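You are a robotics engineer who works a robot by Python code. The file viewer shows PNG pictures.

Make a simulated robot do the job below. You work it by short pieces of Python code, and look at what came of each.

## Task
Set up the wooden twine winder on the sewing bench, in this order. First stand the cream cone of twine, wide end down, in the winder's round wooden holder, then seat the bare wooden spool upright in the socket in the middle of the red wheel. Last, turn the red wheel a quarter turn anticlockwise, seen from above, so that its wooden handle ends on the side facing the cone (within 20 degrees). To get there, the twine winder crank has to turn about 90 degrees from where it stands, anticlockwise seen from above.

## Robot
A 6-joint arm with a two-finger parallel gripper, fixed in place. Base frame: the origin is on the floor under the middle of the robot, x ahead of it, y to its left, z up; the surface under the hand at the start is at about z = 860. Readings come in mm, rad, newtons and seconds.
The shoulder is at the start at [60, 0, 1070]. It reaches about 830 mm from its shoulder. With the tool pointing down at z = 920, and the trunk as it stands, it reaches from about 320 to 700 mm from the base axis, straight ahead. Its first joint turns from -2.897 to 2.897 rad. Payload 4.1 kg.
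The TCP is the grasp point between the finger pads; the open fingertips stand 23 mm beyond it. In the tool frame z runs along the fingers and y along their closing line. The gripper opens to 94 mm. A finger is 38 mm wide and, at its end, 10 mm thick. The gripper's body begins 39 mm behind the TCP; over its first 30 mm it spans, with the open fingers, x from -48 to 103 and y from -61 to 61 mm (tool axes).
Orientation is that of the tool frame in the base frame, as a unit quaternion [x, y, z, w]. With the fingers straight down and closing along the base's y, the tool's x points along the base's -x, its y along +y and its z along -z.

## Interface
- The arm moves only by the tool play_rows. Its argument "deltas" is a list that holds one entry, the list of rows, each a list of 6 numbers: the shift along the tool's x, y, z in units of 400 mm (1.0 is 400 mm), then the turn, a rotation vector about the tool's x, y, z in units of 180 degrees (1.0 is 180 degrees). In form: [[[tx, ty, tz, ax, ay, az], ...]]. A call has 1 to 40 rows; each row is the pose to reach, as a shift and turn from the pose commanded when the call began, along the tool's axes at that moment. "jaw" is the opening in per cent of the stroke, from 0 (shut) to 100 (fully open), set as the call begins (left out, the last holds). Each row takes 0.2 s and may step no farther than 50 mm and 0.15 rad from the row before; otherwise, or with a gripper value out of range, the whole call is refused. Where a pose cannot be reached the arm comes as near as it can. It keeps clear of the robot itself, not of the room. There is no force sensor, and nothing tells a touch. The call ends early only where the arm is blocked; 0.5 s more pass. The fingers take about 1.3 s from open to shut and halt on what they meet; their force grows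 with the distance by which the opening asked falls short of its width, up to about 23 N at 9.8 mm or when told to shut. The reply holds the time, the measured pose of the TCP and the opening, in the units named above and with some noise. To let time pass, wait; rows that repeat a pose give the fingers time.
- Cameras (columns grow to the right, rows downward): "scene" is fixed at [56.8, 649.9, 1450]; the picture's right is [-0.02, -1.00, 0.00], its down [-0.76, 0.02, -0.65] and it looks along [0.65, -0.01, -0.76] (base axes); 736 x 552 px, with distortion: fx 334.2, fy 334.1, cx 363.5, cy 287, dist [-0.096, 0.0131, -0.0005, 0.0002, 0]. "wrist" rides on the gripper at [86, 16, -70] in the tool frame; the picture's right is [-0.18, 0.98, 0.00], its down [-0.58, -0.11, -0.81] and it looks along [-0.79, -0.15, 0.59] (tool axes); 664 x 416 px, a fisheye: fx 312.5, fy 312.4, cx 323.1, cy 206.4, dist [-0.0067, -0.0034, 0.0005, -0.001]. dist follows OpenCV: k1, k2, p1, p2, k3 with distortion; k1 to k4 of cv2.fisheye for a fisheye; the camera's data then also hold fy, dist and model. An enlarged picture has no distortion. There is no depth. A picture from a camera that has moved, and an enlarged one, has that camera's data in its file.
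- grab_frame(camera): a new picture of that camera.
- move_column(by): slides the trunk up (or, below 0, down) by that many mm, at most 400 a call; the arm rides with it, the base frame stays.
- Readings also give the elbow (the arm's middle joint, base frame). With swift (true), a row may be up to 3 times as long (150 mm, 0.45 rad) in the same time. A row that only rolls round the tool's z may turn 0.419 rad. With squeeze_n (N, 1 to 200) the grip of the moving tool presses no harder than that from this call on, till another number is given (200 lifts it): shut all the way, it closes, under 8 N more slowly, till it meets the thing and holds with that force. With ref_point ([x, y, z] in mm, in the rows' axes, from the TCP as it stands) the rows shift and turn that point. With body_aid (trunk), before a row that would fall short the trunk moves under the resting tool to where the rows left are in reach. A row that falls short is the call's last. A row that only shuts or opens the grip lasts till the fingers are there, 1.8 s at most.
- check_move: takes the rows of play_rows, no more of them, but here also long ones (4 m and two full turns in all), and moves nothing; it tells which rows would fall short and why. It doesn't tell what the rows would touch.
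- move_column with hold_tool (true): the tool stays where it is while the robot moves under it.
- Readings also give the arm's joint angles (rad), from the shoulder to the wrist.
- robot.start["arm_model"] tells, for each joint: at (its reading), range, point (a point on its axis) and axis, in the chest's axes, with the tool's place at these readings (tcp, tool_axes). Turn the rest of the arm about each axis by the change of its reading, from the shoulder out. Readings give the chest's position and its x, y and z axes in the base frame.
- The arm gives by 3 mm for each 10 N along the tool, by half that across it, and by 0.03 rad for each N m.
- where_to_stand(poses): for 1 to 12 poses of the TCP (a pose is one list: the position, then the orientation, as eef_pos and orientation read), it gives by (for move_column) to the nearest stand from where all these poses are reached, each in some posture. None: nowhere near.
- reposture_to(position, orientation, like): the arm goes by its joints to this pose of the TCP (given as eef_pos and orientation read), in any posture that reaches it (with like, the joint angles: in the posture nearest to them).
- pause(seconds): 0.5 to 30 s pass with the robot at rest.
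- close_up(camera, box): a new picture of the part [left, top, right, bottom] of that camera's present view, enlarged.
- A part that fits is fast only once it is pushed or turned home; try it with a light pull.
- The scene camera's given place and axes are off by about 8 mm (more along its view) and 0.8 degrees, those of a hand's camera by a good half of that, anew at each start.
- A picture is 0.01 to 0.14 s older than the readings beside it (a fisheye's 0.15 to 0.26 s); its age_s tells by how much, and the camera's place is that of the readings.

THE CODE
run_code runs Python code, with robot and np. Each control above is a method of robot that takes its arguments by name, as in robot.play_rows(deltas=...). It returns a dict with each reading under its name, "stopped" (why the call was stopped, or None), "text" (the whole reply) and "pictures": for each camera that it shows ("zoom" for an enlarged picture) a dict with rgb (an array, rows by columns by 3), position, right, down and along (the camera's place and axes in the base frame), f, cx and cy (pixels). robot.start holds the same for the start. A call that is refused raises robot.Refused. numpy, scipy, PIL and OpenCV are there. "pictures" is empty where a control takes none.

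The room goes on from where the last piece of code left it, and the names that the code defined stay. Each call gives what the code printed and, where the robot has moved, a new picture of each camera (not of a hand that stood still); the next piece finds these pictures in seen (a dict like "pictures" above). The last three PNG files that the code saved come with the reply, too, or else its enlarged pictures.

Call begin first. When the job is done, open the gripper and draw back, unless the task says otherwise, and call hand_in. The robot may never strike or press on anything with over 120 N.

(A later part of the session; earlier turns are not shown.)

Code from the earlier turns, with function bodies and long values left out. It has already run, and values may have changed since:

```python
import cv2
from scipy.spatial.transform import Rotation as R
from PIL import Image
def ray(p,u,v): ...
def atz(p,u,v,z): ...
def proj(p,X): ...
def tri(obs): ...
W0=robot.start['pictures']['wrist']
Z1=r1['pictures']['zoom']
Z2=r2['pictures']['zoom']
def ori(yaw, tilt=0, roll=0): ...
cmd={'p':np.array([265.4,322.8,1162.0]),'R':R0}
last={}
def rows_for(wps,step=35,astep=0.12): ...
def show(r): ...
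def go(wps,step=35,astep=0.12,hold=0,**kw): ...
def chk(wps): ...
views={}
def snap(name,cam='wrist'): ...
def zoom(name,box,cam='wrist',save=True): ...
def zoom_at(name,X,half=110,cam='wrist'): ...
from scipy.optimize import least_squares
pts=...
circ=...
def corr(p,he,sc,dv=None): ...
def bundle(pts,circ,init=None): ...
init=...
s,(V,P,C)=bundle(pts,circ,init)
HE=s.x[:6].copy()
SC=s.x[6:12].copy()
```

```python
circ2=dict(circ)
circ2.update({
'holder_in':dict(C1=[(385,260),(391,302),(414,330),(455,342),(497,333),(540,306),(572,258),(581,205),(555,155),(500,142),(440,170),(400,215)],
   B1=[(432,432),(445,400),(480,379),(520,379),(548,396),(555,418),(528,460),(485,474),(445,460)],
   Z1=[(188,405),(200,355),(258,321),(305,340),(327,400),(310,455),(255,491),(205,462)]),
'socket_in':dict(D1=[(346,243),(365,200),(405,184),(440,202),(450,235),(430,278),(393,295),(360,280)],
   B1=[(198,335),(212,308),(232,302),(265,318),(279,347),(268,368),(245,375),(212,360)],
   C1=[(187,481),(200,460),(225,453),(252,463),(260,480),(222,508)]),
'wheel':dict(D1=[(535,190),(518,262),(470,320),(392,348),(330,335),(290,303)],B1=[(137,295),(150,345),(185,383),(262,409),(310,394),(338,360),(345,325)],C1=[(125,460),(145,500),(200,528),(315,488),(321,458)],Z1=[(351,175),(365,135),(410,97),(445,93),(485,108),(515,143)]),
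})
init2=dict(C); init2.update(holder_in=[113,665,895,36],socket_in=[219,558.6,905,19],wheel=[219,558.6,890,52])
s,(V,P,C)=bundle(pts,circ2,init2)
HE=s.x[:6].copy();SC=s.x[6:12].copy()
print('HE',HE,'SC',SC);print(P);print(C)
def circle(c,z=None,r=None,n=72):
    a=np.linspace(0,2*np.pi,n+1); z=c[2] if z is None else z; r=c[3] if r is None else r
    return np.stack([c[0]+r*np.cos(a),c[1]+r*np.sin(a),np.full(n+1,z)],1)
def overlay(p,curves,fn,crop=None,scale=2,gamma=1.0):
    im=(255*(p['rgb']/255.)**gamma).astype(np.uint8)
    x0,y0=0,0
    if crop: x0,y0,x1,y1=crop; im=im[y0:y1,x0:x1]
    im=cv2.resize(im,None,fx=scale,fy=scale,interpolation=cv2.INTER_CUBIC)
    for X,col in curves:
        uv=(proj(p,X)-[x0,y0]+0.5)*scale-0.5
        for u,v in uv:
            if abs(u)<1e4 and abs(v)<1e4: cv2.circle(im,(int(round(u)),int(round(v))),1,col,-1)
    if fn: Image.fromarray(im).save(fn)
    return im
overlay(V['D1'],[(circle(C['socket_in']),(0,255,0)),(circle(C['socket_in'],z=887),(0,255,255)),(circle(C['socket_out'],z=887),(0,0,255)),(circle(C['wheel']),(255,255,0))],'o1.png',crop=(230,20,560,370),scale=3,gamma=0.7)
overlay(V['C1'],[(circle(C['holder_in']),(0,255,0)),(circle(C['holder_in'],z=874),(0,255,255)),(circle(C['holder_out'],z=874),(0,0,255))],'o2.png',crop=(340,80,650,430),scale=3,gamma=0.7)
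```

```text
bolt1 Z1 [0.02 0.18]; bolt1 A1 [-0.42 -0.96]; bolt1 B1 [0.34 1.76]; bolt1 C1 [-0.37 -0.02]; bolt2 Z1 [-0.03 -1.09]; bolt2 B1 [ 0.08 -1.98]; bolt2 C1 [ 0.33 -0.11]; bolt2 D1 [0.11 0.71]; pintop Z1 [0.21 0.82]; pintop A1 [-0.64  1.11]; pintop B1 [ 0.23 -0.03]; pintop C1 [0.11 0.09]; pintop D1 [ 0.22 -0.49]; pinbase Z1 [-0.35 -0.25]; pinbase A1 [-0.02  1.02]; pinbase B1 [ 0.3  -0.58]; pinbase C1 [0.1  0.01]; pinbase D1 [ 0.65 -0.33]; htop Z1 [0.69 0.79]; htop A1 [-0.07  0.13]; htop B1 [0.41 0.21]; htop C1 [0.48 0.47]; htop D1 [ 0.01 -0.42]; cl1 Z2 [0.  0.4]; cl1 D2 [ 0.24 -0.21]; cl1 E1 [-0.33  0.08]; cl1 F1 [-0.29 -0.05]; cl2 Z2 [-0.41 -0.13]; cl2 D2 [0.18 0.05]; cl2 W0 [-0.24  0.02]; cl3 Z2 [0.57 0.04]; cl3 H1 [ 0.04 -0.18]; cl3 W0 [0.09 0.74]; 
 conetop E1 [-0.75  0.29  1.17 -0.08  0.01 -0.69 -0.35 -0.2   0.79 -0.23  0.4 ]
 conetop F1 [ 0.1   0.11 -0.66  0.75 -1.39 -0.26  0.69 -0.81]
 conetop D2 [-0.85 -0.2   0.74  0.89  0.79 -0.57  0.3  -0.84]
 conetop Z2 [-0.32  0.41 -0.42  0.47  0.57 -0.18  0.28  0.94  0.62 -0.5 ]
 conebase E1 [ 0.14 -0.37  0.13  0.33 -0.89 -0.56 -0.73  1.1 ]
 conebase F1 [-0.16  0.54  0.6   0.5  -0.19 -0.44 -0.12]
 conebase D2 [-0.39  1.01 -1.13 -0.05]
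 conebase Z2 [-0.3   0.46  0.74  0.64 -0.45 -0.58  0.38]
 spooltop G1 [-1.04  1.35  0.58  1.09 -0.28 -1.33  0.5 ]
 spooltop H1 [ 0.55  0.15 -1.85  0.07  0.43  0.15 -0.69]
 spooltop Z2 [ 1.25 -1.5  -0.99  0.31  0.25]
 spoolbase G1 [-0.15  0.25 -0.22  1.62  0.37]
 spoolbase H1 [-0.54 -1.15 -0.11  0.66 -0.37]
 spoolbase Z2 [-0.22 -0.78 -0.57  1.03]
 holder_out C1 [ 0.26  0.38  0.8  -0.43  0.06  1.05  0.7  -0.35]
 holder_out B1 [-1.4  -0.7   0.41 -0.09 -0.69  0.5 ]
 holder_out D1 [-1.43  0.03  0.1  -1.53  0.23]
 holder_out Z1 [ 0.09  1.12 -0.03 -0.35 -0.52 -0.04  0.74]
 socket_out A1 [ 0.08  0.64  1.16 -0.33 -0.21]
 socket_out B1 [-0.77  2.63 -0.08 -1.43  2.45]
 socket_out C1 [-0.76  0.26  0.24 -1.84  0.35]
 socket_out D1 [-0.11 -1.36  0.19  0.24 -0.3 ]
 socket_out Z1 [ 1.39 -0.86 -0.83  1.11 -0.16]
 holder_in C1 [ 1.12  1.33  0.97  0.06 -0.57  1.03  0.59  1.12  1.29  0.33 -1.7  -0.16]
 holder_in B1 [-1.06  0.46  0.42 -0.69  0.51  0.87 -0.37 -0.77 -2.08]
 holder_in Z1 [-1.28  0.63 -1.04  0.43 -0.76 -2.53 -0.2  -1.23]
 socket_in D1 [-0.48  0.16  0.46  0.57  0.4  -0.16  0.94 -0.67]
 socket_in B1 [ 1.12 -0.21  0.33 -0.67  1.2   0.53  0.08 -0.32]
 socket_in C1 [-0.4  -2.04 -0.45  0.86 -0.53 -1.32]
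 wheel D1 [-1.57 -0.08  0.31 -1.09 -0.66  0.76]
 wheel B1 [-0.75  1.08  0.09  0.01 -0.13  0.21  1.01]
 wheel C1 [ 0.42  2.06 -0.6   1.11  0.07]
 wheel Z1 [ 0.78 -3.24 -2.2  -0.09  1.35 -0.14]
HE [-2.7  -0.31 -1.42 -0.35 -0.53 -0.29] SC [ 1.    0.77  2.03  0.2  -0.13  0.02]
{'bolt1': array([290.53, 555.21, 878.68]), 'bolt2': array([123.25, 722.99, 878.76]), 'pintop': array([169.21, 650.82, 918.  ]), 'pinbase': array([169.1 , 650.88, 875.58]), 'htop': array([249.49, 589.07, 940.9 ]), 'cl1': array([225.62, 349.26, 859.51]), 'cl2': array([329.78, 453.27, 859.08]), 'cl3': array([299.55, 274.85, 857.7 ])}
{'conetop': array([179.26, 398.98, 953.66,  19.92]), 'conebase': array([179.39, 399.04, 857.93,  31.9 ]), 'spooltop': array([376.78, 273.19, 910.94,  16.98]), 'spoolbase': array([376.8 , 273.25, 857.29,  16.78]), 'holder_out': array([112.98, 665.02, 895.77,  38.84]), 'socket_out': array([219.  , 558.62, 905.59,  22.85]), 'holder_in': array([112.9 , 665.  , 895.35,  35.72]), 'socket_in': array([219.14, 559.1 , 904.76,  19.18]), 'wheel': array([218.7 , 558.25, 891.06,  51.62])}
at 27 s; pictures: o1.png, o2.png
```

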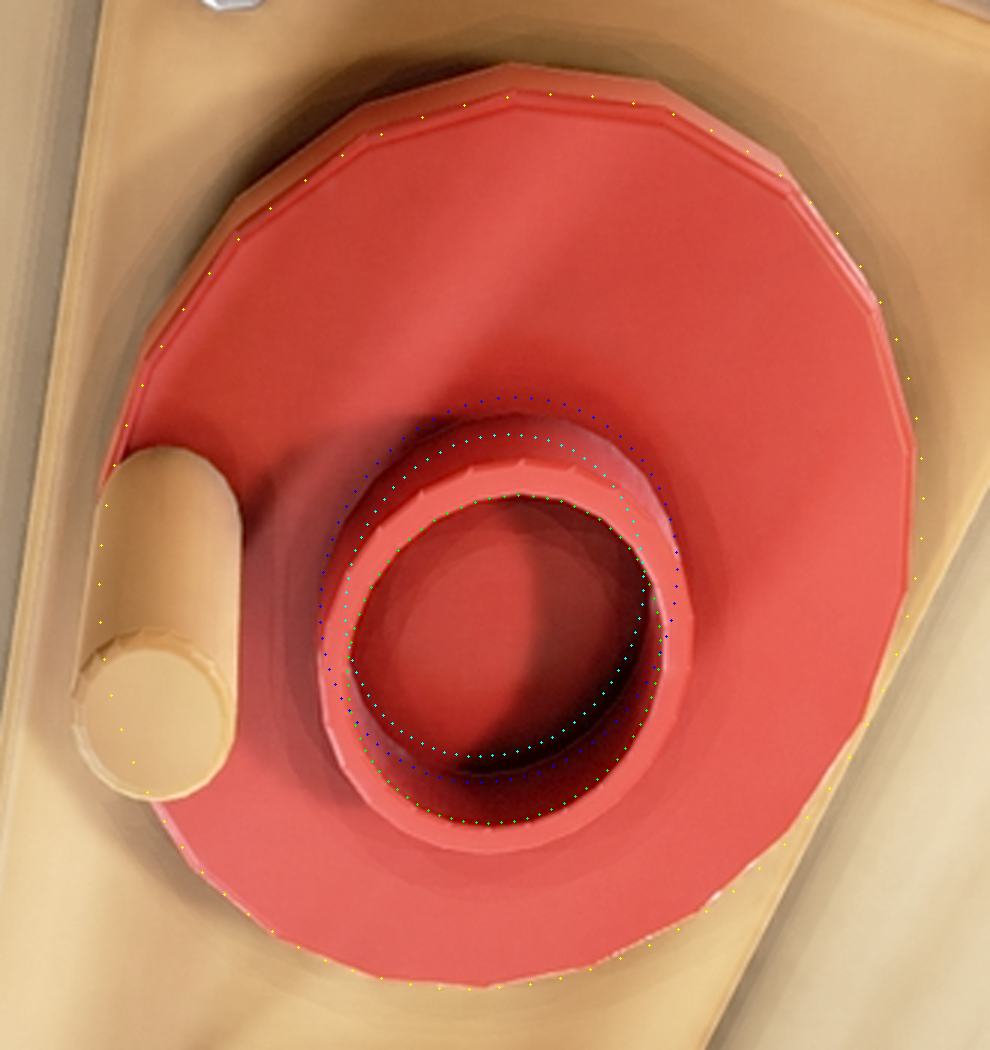

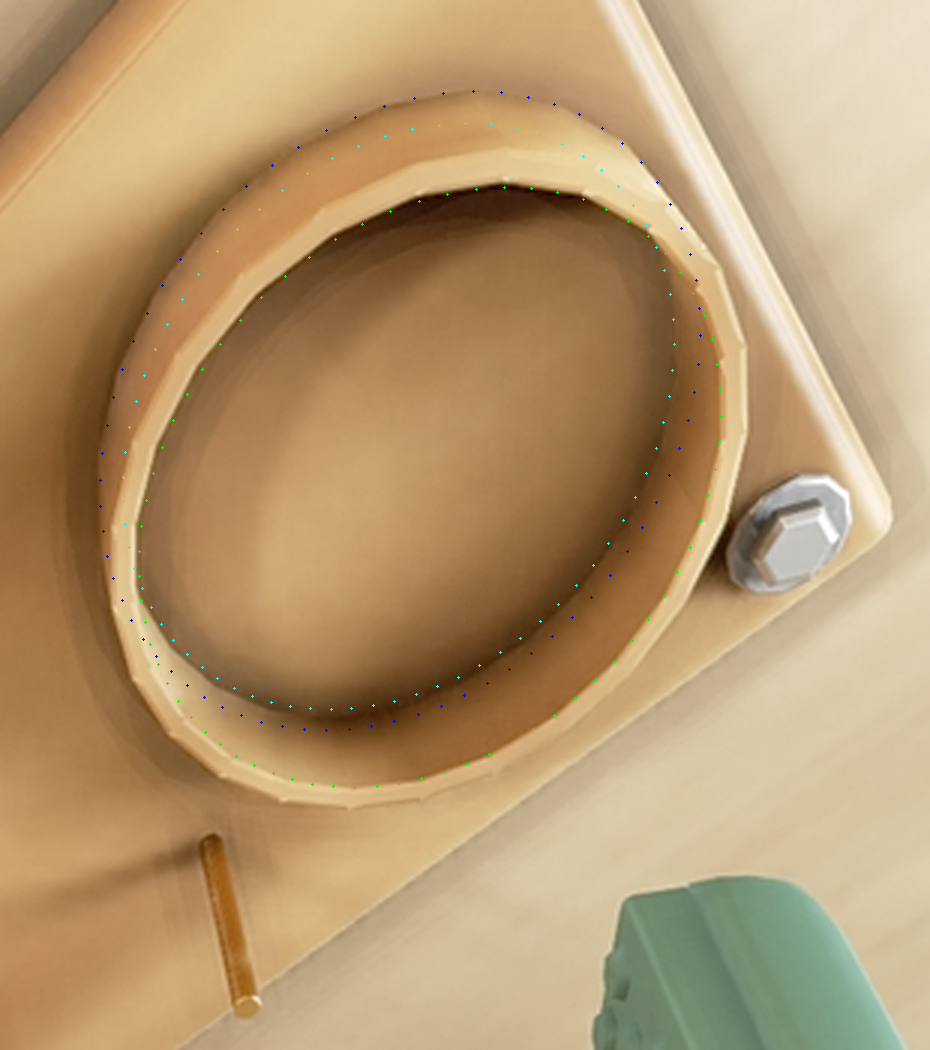

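```python
CONE=np.array([179.3,399.0]);HOLD=np.array([112.95,665.0]);SOCK=np.array([219.0,558.7]);SPOOL=np.array([376.8,273.2])
Rc_=ori(80,20); print(Rc_.as_matrix())
hd=np.array([np.cos(np.radians(80)),np.sin(np.radians(80))])
g=CONE-4*hd; h=HOLD-4*hd
chk([([*g,1040],ori(80,0)),([*h,953],ori(80,0))])
chk([([*g,1040],Rc_),([*g,932],Rc_),([*g,1010],Rc_),([*h,1010],Rc_),([*h,948],Rc_)])
r=go([([250,370,1070],ori(20,0)),([*g,1040],Rc_)])
r=go([([*g,1000],Rc_)],step=20); r=robot.pause(seconds=0.5); last['r']=r; show(r)
```

```text
[[-0.16 -0.98  0.06]
 [-0.93  0.17  0.34]
 [-0.34 -0.   -0.94]]
would fall short: row 7 (row 7: the arm is stretched; short by 14.0 mm and 0.0 rad; no clear posture reaches the last pose from here; it does with the tool turned by [0.436, 0.297, 0.0] rad about the base axes; with body_aid the robot looks for a place from which the rows are in reach)
every row is in reach
t 31.6 pos [178.2, 395.5, 1039.3] err [-0.41  0.44 -0.7 ] rot err deg [0.06 0.06 0.04] gap 94.2 stopped None q [-1.258, 0.079, 0.0, 2.133, 0.084, 0.585, -0.199] chest z 1069.7
t 32.3 pos [178.6, 394.9, 999.2] err [-0.01 -0.16 -0.8 ] rot err deg [-0.01 -0.03  0.14] gap 94.2 stopped None q [-1.26, 0.157, 0.0, 2.18, 0.103, 0.461, -0.218] chest z 1069.7
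t 32.8 pos [178.6, 394.8, 999.4] err [-0.01 -0.26 -0.6 ] rot err deg [-0.01 -0.03  0.14] gap 94.2 stopped None q [-1.26, 0.155, 0.0, 2.18, 0.103, 0.461, -0.218] chest z 1069.7
at 33 s; pictures: scene, wrist
```

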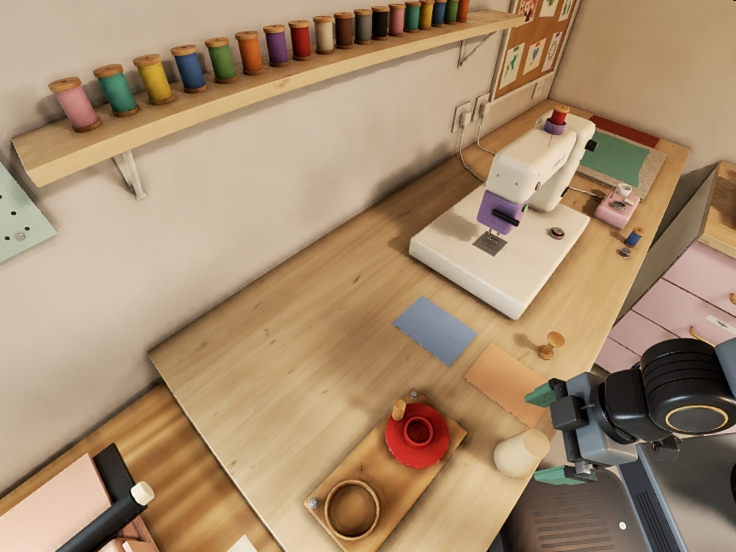

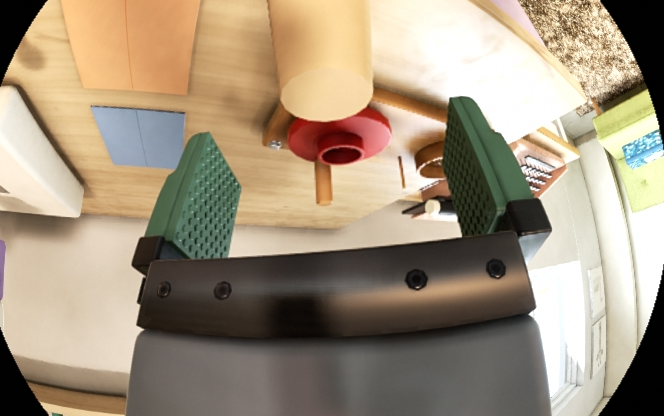

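```python
def cw(p,cam='wrist'): return corr(dict(p,cam=cam),HE,SC)
def conecurves(xy,zb): return [(circle([*xy,zb,32]),(0,255,0)),(circle([*xy,zb+96,20]),(0,0,255))]
overlay(cw(seen['wrist']),conecurves(CONE,857.7),'o1.png',crop=(130,0,560,280),scale=2)
r=go([([*g,965],Rc_)],step=12)
r=go([([*g,932],Rc_)],step=8); r=robot.pause(seconds=0.5); last['r']=r; show(r)
f=robot.grab_frame(camera='wrist')['pictures']['wrist']
overlay(cw(f),conecurves(CONE,857.7),'o2.png',crop=(130,0,560,300),scale=2);
```

```text
t 33.9 pos [179.1, 394.7, 963.6] err [ 0.49 -0.36 -1.4 ] rot err deg [-0.01 -0.03  0.14] gap 94.2 stopped None q [-1.257, 0.236, 0.0, 2.211, 0.136, 0.351, -0.258] chest z 1069.7
t 35.1 pos [179.3, 396.1, 930.2] err [ 0.69  1.04 -1.8 ] rot err deg [-0.01 -0.03  0.14] gap 94.2 stopped None q [-1.258, 0.321, 0.0, 2.222, 0.182, 0.258, -0.304] chest z 1069.7
t 35.6 pos [179.3, 396.0, 930.7] err [ 0.69  0.94 -1.3 ] rot err deg [-0.01 -0.03  0.14] gap 94.2 stopped None q [-1.258, 0.319, 0.0, 2.222, 0.18, 0.258, -0.304] chest z 1069.7
at 36 s; pictures: scene, wrist, o1.png, o2.png
```

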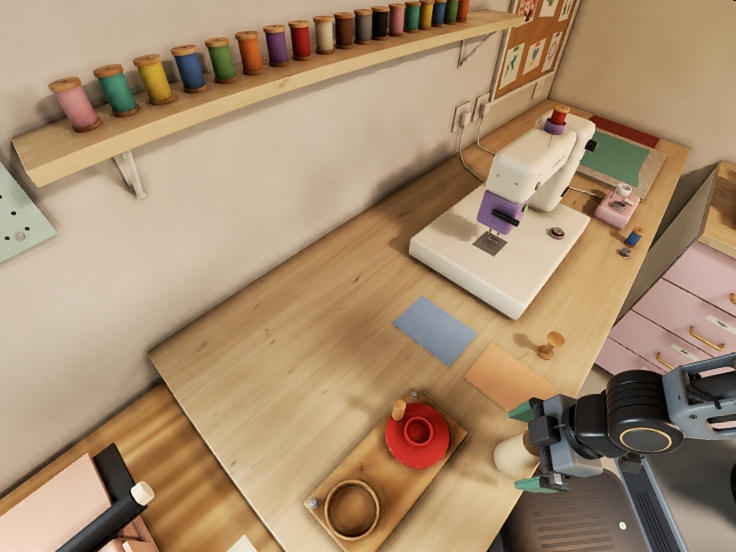

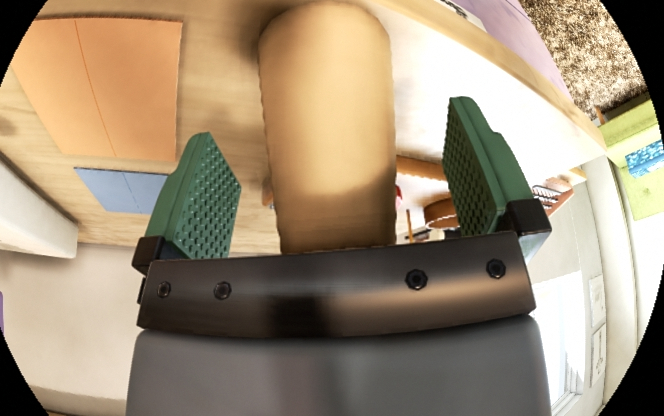

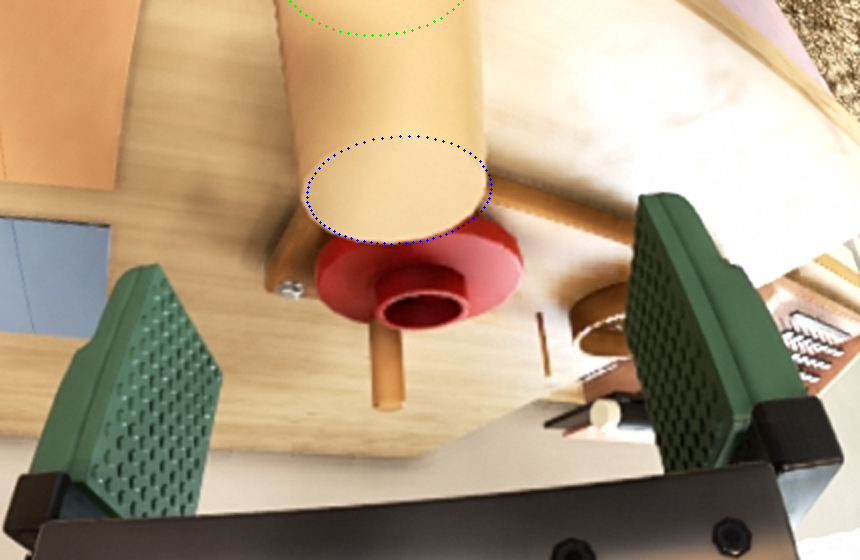

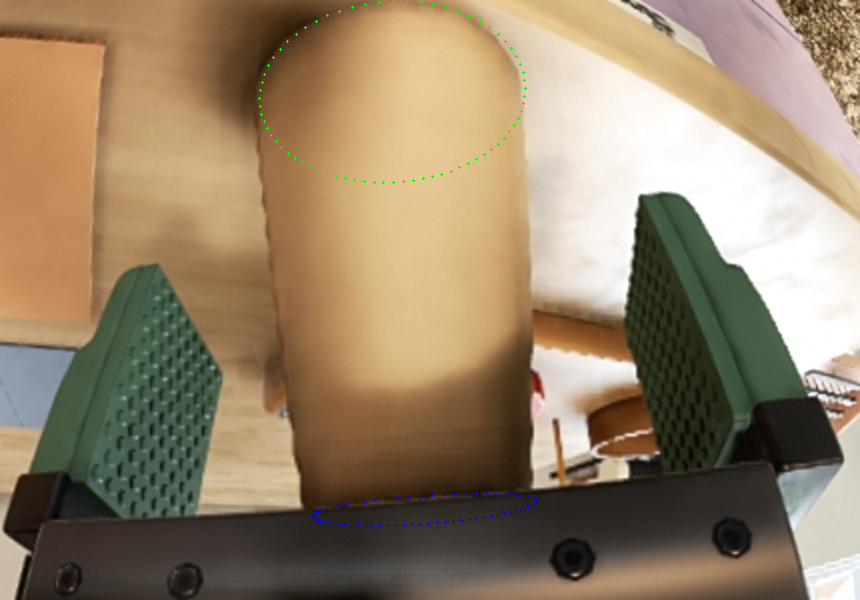

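```python
def grip(jaw,n=1,**kw):
    r=robot.play_rows(deltas=[[[0,0,0,0,0,0]]*n],jaw=jaw,**kw); last['r']=r; show(r); return r
def settle(t=0.5):
    r=robot.pause(seconds=t); last['r']=r; show(r); return r
def pic(cam='wrist'): return cw(robot.grab_frame(camera=cam)['pictures'][cam],cam)
grip(0,squeeze_n=18); r=settle()
gp=np.array(r['eef_pos']); gR=R.from_quat(r['orientation'])
cone_in=gR.inv().apply(np.array([*CONE,857.7])-gp); cone_ax=gR.inv().apply([0,0,1.]); print(cone_in,cone_ax)
f0=pic(); overlay(f0,conecurves(CONE,857.7),'o1.png',crop=(130,0,560,300),scale=2);
r=go([([*g,960],Rc_)],step=7); r=settle()
def held(r,base,ax,specs):
    Rr=R.from_quat(r['orientation']); b=np.array(r['eef_pos'])+Rr.apply(base); a=Rr.apply(ax)
    e1=np.cross(a,[0,1,0]);e1/=np.linalg.norm(e1);e2=np.cross(a,e1); t=np.linspace(0,2*np.pi,73)[:,None]
    return b,a,[(b+a*hh+rr*(np.cos(t)*e1+np.sin(t)*e2),col) for hh,rr,col in specs]
CS=[(0,32,(0,255,0)),(96,20,(0,0,255))]
b,a,cv=held(r,cone_in,cone_ax,CS); print(b,a)
f1=pic(); overlay(f1,cv,'o2.png',crop=(130,0,560,300),scale=2);
z=cw(zoom('k1',[470,400,590,510],'scene'),'scene'); overlay(z,cv,'o3.png',scale=1);
```

```text
t 37.5 pos [179.1, 396.0, 930.2] err [ 0.49  0.94 -1.8 ] rot err deg [0.08 0.04 0.12] gap 51.5 stopped None q [-1.258, 0.321, 0.0, 2.222, 0.175, 0.257, -0.297] chest z 1069.7
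t 38.0 pos [179.0, 396.1, 930.1] err [ 0.39  1.04 -1.9 ] rot err deg [0.08 0.04 0.12] gap 51.5 stopped None q [-1.26, 0.321, 0.0, 2.222, 0.175, 0.257, -0.297] chest z 1069.7
[21.98  0.25 69.04] [-0.34 -0.   -0.94]
t 39.2 pos [179.7, 394.8, 959.8] err [ 1.09 -0.26 -0.2 ] rot err deg [0.08 0.04 0.12] gap 51.5 stopped None q [-1.257, 0.246, 0.0, 2.211, 0.138, 0.339, -0.262] chest z 1069.7
t 39.7 pos [179.7, 394.8, 959.5] err [ 1.09 -0.26 -0.5 ] rot err deg [0.08 0.04 0.12] gap 51.5 stopped None q [-1.255, 0.248, 0.0, 2.211, 0.138, 0.339, -0.262] chest z 1069.7
[180.  397.7 887.1] [ 0. -0.  1.]
at 40 s; pictures: scene, wrist, o1.png, o2.png, o3.png
```

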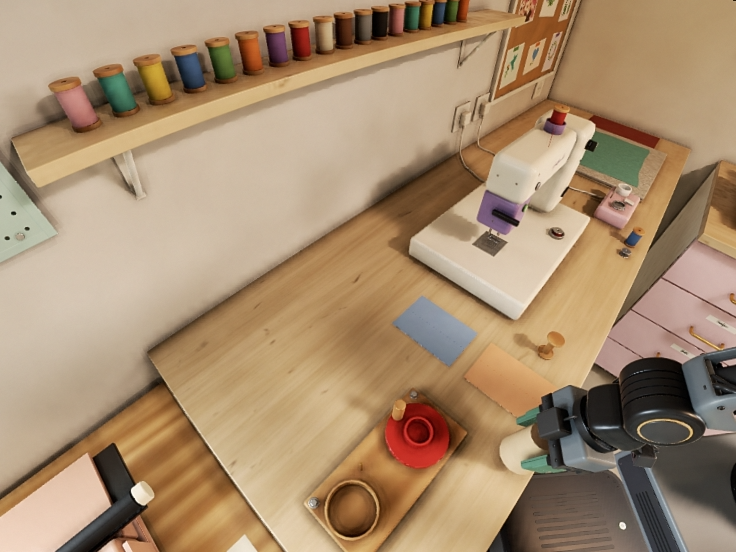

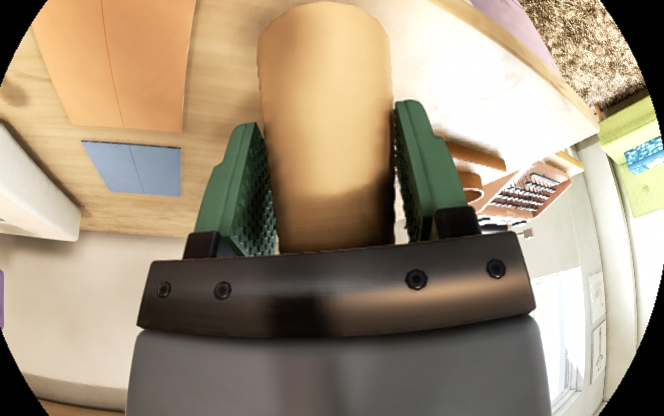

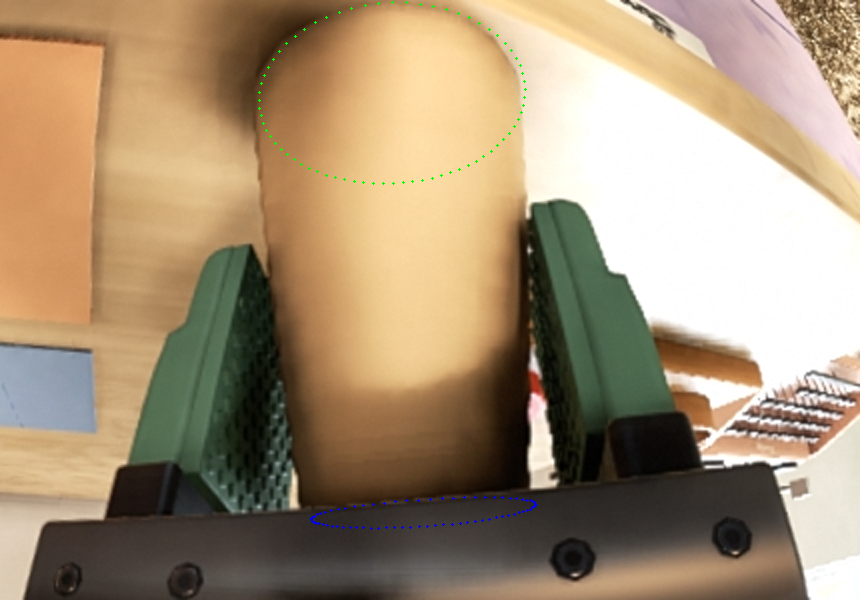

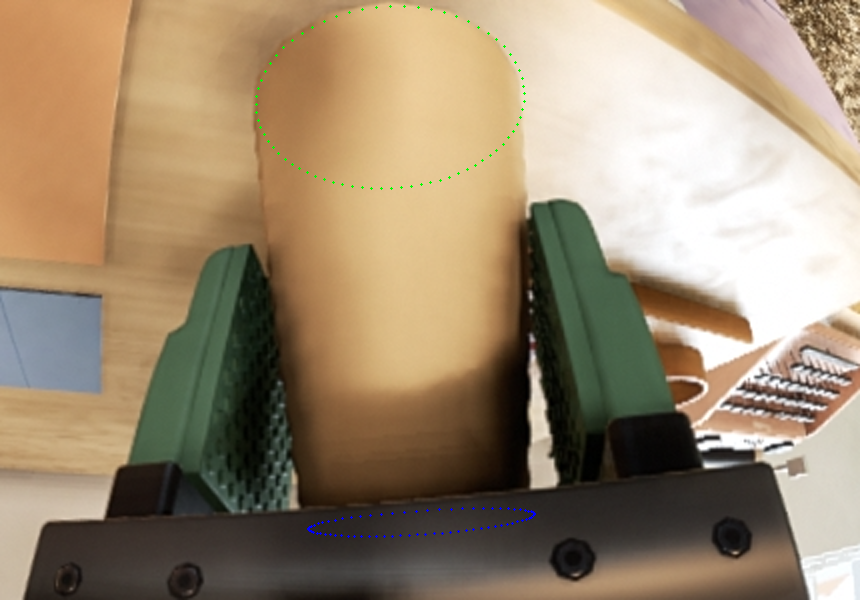

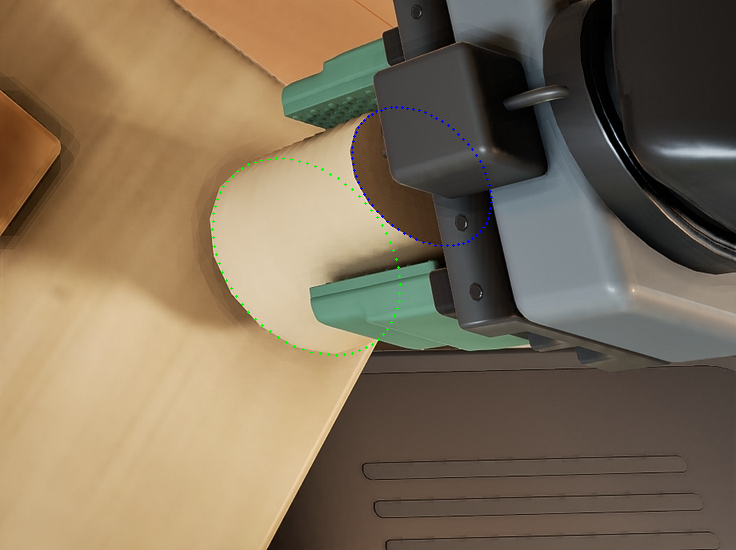

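```python
off=Rc_.apply(cone_in); print(off)
tp=lambda zb: np.array([*HOLD,zb])-off
r=go([([*g,1025],Rc_),(tp(952),Rc_)],step=18)
r=go([(tp(911),Rc_)],step=8); r=settle()
b,a,cv=held(r,cone_in,cone_ax,CS); print(b,a)
hc=[(circle([*HOLD,895.5,35.6]),(255,0,0)),(circle([*HOLD,895.5,38.8]),(255,0,0))]
f1=pic(); overlay(f1,cv+hc,'o2.png',crop=(130,0,560,300),scale=2);
z=cw(zoom('k2',[295,460,415,550],'scene'),'scene'); overlay(z,cv+hc,'o3.png',scale=1);
```

```text
[  0.27   2.96 -72.4 ]
t 44.2 pos [112.6, 660.6, 1023.1] err [-0.08 -1.44 -1.3 ] rot err deg [0.08 0.04 0.12] gap 51.5 stopped None q [-1.503, 0.901, 0.0, 0.911, -0.045, 0.984, 0.126] chest z 1069.7
t 45.9 pos [113.2, 661.6, 982.0] err [ 0.52 -0.44 -1.4 ] rot err deg [0.15 0.13 0.02] gap 51.5 stopped None q [-1.501, 0.937, 0.0, 0.972, -0.049, 0.887, 0.131] chest z 1069.7
t 46.4 pos [113.2, 661.6, 982.2] err [ 0.52 -0.44 -1.2 ] rot err deg [0.15 0.13 0.02] gap 51.5 stopped None q [-1.501, 0.937, 0.0, 0.972, -0.049, 0.887, 0.131] chest z 1069.7
[113.6  664.37 909.8 ] [-0.  0.  1.]
at 46 s; pictures: scene, wrist, o2.png, o3.png
```

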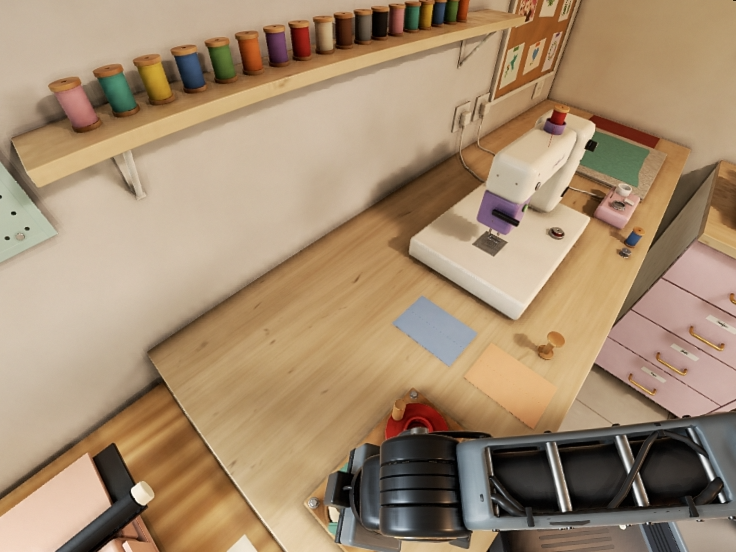

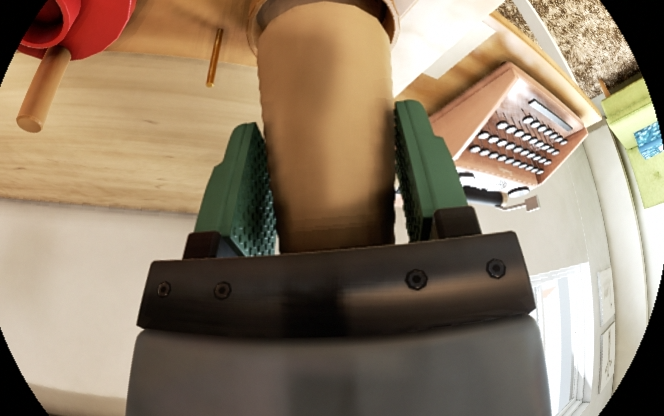

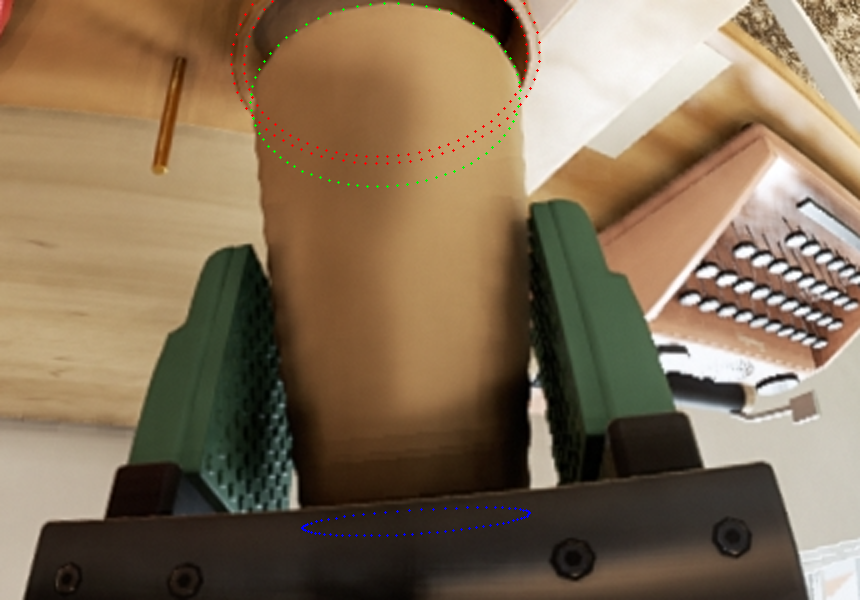

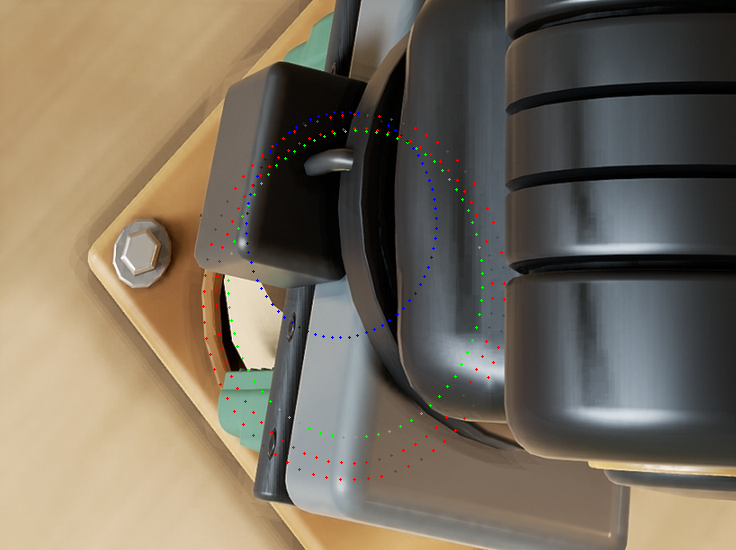

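```python
adj=np.array([-0.4,0.4,0])
r=go([(tp(893)+adj,Rc_)],step=4); r=settle()
b,a,cv=held(r,cone_in,cone_ax,CS); print(b,a)
f1=pic(); overlay(f1,cv+hc,'o1.png',crop=(200,0,460,130),scale=4);
z=cw(zoom('k2',[295,470,375,540],'scene'),'scene'); overlay(z,cv+hc,'o3.png',scale=1);
```

```text
t 47.6 pos [113.7, 661.8, 964.3] err [ 1.42 -0.64 -1.1 ] rot err deg [0.15 0.13 0.02] gap 51.5 stopped None q [-1.501, 0.96, 0.0, 0.981, -0.051, 0.853, 0.133] chest z 1069.7
t 48.1 pos [113.7, 661.7, 964.6] err [ 1.42 -0.74 -0.8 ] rot err deg [0.15 0.13 0.02] gap 51.5 stopped None q [-1.501, 0.96, 0.0, 0.983, -0.051, 0.853, 0.133] chest z 1069.7
[114.1  664.47 892.2 ] [-0.  0.  1.]
at 48 s; pictures: scene, wrist, o1.png, o3.png
```

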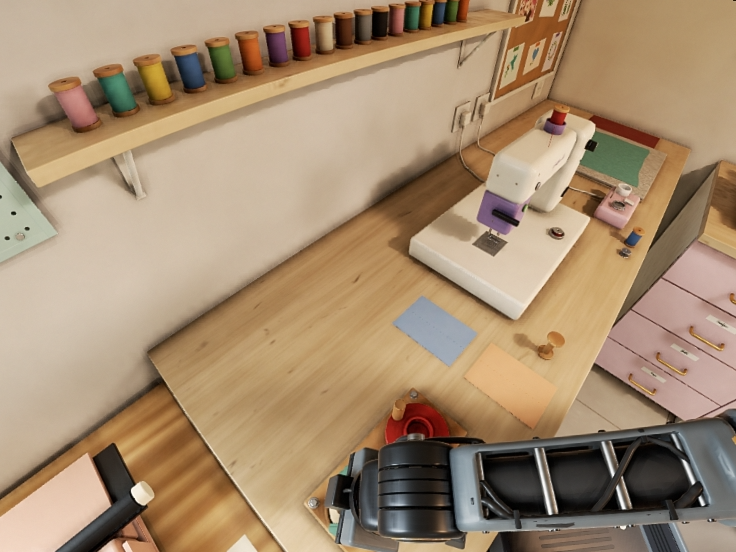

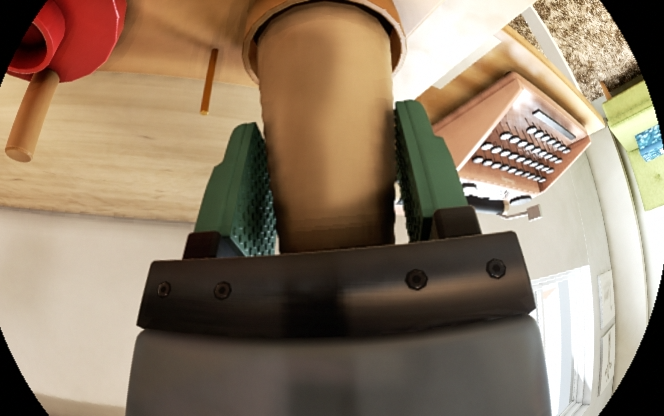

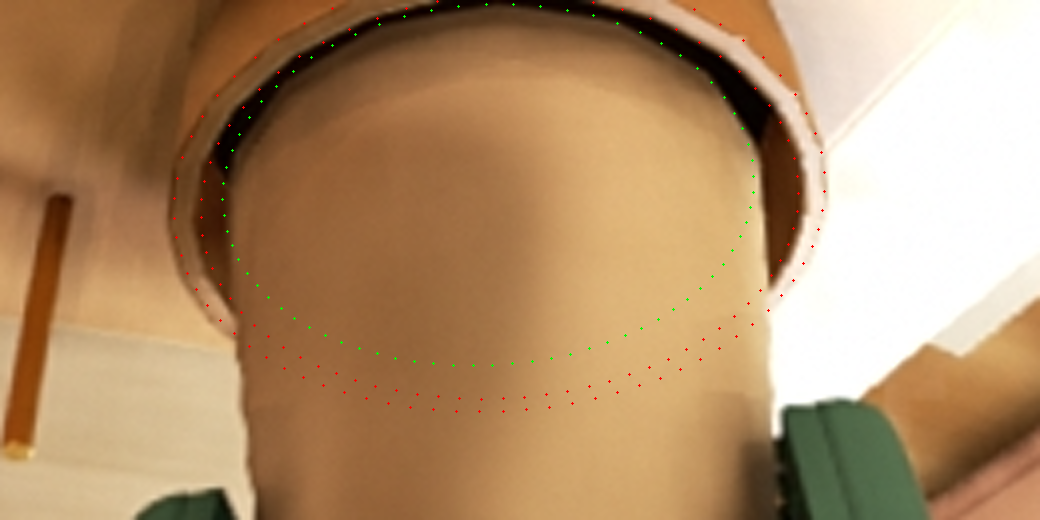

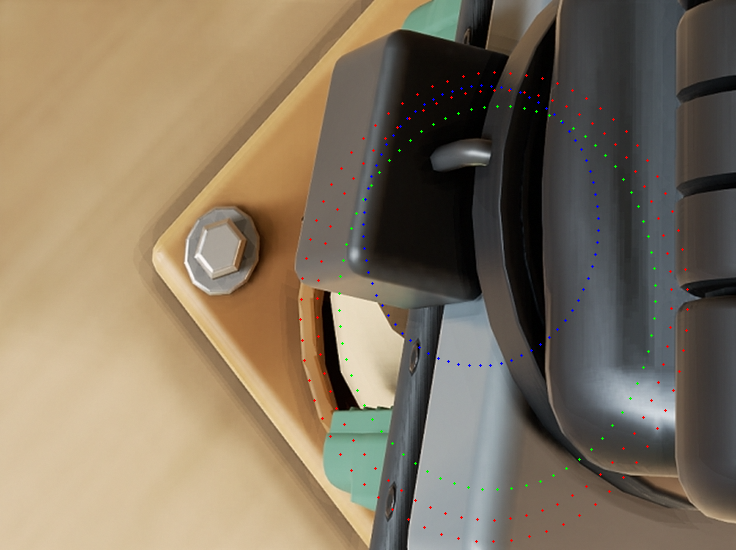

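```python
adj=np.array([-0.8,0.3,0])
for zb in (880,877,875):
    r=go([(tp(zb)+adj,Rc_)],step=3,hold=1)
    b,a,cv=held(r,cone_in,cone_ax,CS); print(b,a)
r=settle()
f1=pic(); overlay(f1,cv+hc,'o1.png',crop=(200,0,460,280),scale=3);
```

```text
t 49.4 pos [112.0, 661.4, 950.9] err [ 0.12 -0.94 -1.5 ] rot err deg [0.15 0.13 0.02] gap 51.5 stopped None q [-1.503, 0.974, 0.0, 0.997, -0.052, 0.826, 0.136] chest z 1069.7
[112.4  664.17 878.5 ] [-0.  0.  1.]
t 49.9 pos [112.7, 661.8, 948.5] err [ 0.82 -0.54 -0.9 ] rot err deg [0.15 0.13 0.02] gap 51.5 stopped None q [-1.503, 0.979, 0.0, 0.995, -0.052, 0.82, 0.138] chest z 1069.7
[113.1  664.57 876.1 ] [-0.  0.  1.]
t 50.4 pos [112.7, 661.8, 948.5] err [ 0.82 -0.54  1.1 ] rot err deg [0.15 0.13 0.02] gap 51.5 stopped None q [-1.503, 0.981, 0.0, 0.993, -0.054, 0.82, 0.138] chest z 1069.8
[113.1  664.57 876.1 ] [-0.  0.  1.]
t 50.9 pos [112.7, 661.8, 948.5] err [ 0.82 -0.54  1.1 ] rot err deg [ 0.22 -0.13  0.1 ] gap 51.5 stopped None q [-1.503, 0.981, 0.0, 0.993, -0.054, 0.82, 0.138] chest z 1069.7
at 51 s; pictures: scene, wrist, o1.png
```

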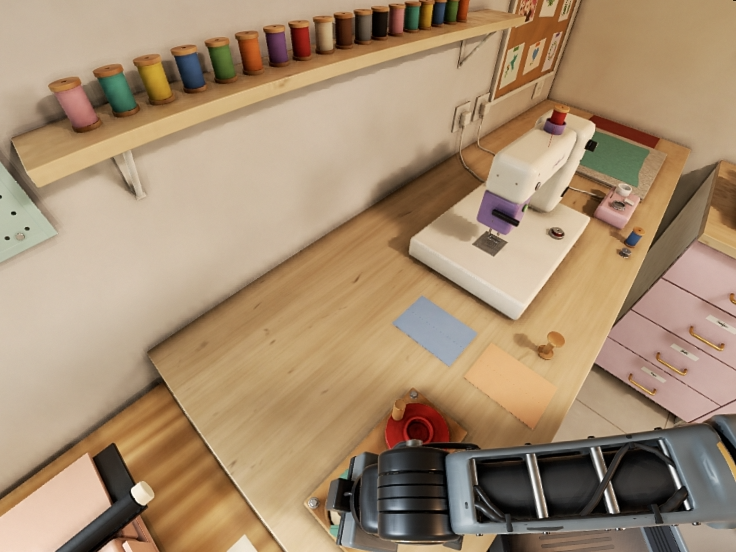

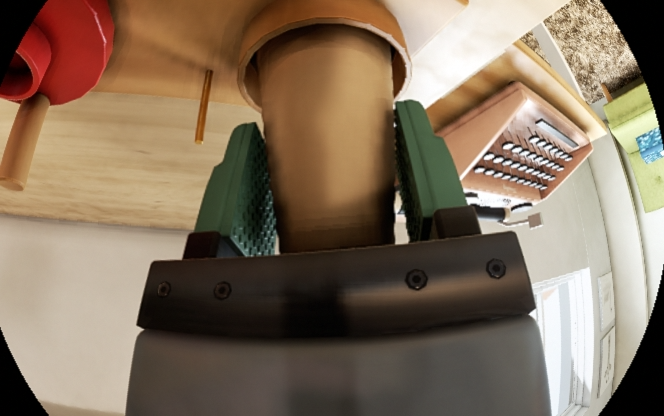

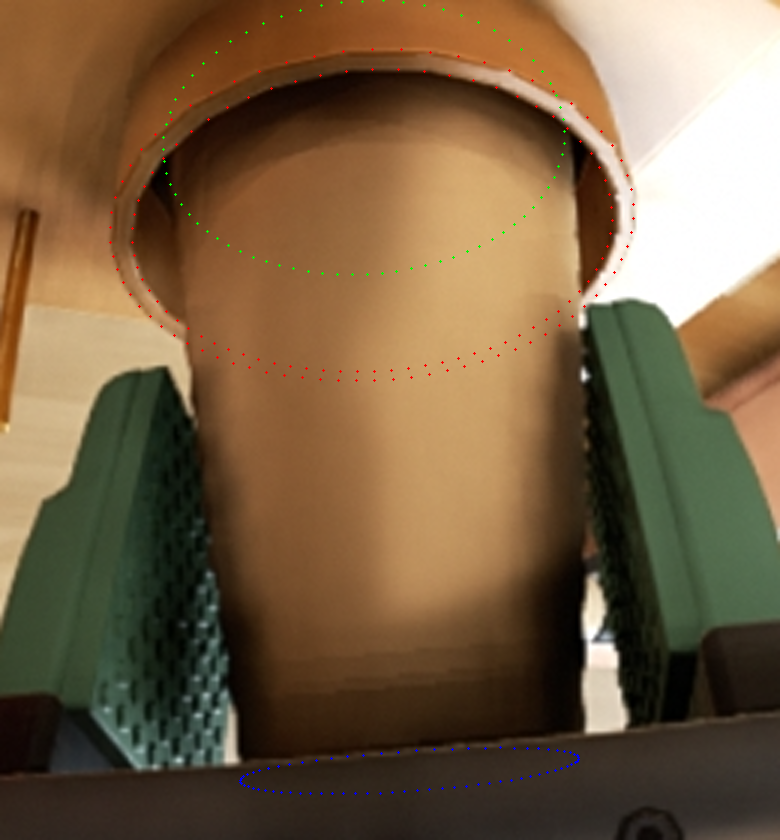

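```python
grip(70); settle()
p=cmd['p'].copy()
r=go([(p+[0,0,30],Rc_)],step=8)
r=go([(p+[0,-10,90],Rc_),([170,540,1070],ori(90,5))],step=25); settle()
f1=pic(); overlay(f1,conecurves(HOLD,876)+hc,'o1.png',crop=(200,0,560,280),scale=2);
z=cw(zoom('k3',[290,380,480,552],'scene'),'scene'); overlay(z,conecurves(HOLD,876)+hc,'o3.png',scale=1);
```

```text
t 51.7 pos [111.9, 662.1, 945.3] err [ 0.02 -0.24 -2.1 ] rot err deg [ 0.05  0.04 -0.04] gap 65.8 stopped None q [-1.503, 0.983, 0.0, 0.997, -0.054, 0.815, 0.138] chest z 1069.7
t 52.2 pos [111.9, 662.1, 945.5] err [ 0.02 -0.24 -1.9 ] rot err deg [ 0.05  0.04 -0.04] gap 65.8 stopped None q [-1.503, 0.983, 0.0, 0.997, -0.054, 0.815, 0.138] chest z 1069.7
t 53.4 pos [112.5, 661.8, 978.0] err [ 0.62 -0.54  0.6 ] rot err deg [0.15 0.13 0.02] gap 65.8 stopped None q [-1.503, 0.946, 0.0, 0.97, -0.051, 0.878, 0.133] chest z 1069.7
t 55.7 pos [168.4, 539.2, 1070.4] err [-1.6 -0.8  0.4] rot err deg [ 0.08 -0.11 -0.08] gap 65.8 stopped None q [-1.367, 0.581, 0.0, 1.29, 0.017, 1.183, -0.213] chest z 1069.7
t 56.2 pos [168.2, 539.3, 1070.1] err [-1.8 -0.7  0.1] rot err deg [ 0.08  0.06 -0.08] gap 65.8 stopped None q [-1.367, 0.585, 0.0, 1.286, 0.016, 1.185, -0.213] chest z 1069.7
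at 56 s; pictures: scene, wrist, o1.png, o3.png
```

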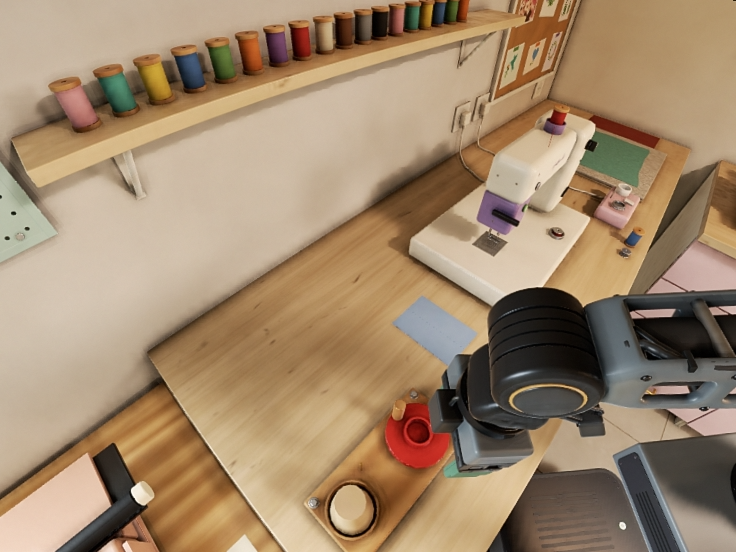

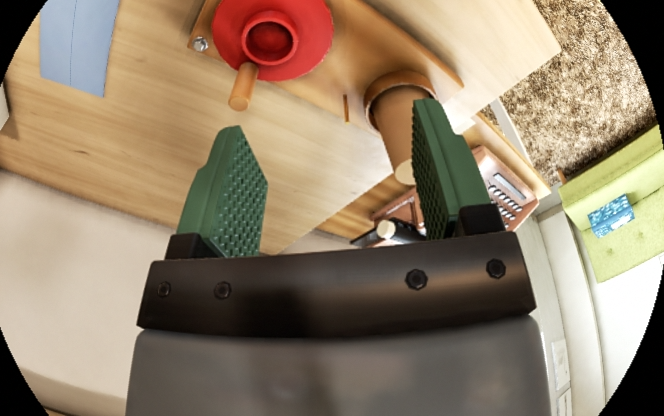

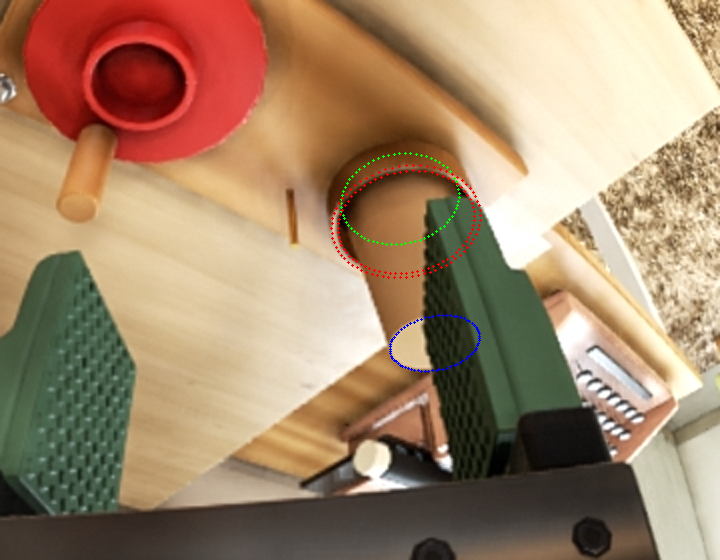

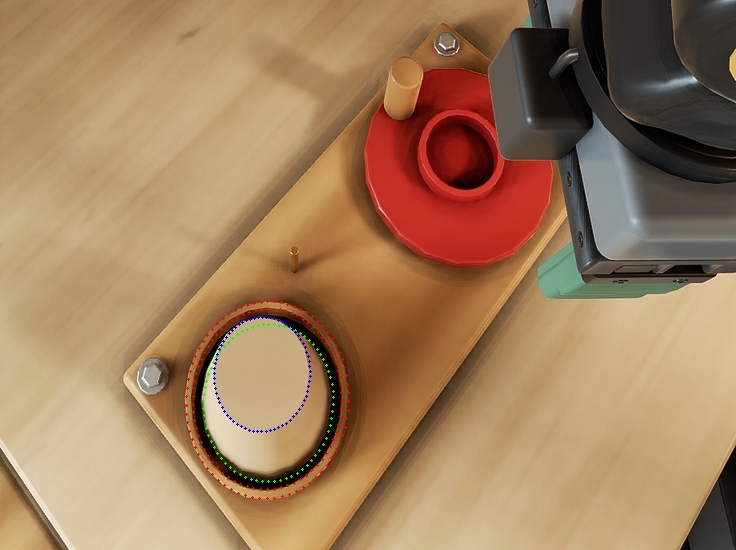

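```python
Rs=ori(45,0)
chk([([*SPOOL,1000],Rs),([*SPOOL,908],Rs),([*SPOOL,1020],Rs),([*SOCK,1020],Rs),([*SOCK,940],Rs)])
r=go([([*SPOOL,1040],Rs),([*SPOOL,990],Rs)],step=25,jaw=65)
r=go([([*SPOOL,950],Rs)],step=12); settle()
SS=[(0,17,(0,255,0)),(54,17,(0,0,255))]
def spoolcurves(xy,zb): return [(circle([*xy,zb,17]),(0,255,0)),(circle([*xy,zb+54,17]),(0,0,255))]
z=cw(zoom_at('s1',[*SPOOL,890],80)); overlay(z,spoolcurves(SPOOL,857.4),'o1.png',scale=1.5);
```

```text
every row is in reach
t 59.8 pos [376.6, 273.3, 988.1] err [-0.2  0.1 -1.9] rot err deg [-0.11 -0.04 -0.28] gap 60.8 stopped None q [-0.71, 0.33, 0.0, 1.936, 0.002, 0.876, -0.08] chest z 1069.8
t 60.9 pos [376.1, 271.1, 949.8] err [-0.7 -2.1 -0.2] rot err deg [-0.11 -0.04 -0.28] gap 60.8 stopped None q [-0.707, 0.405, 0.0, 1.965, 0.002, 0.771, -0.086] chest z 1069.7
t 61.4 pos [376.1, 271.1, 950.2] err [-0.7 -2.1  0.2] rot err deg [-0.11 -0.04 -0.28] gap 60.8 stopped None q [-0.707, 0.403, 0.0, 1.967, 0.002, 0.771, -0.086] chest z 1069.7
at 61 s; pictures: scene, wrist, o1.png
```

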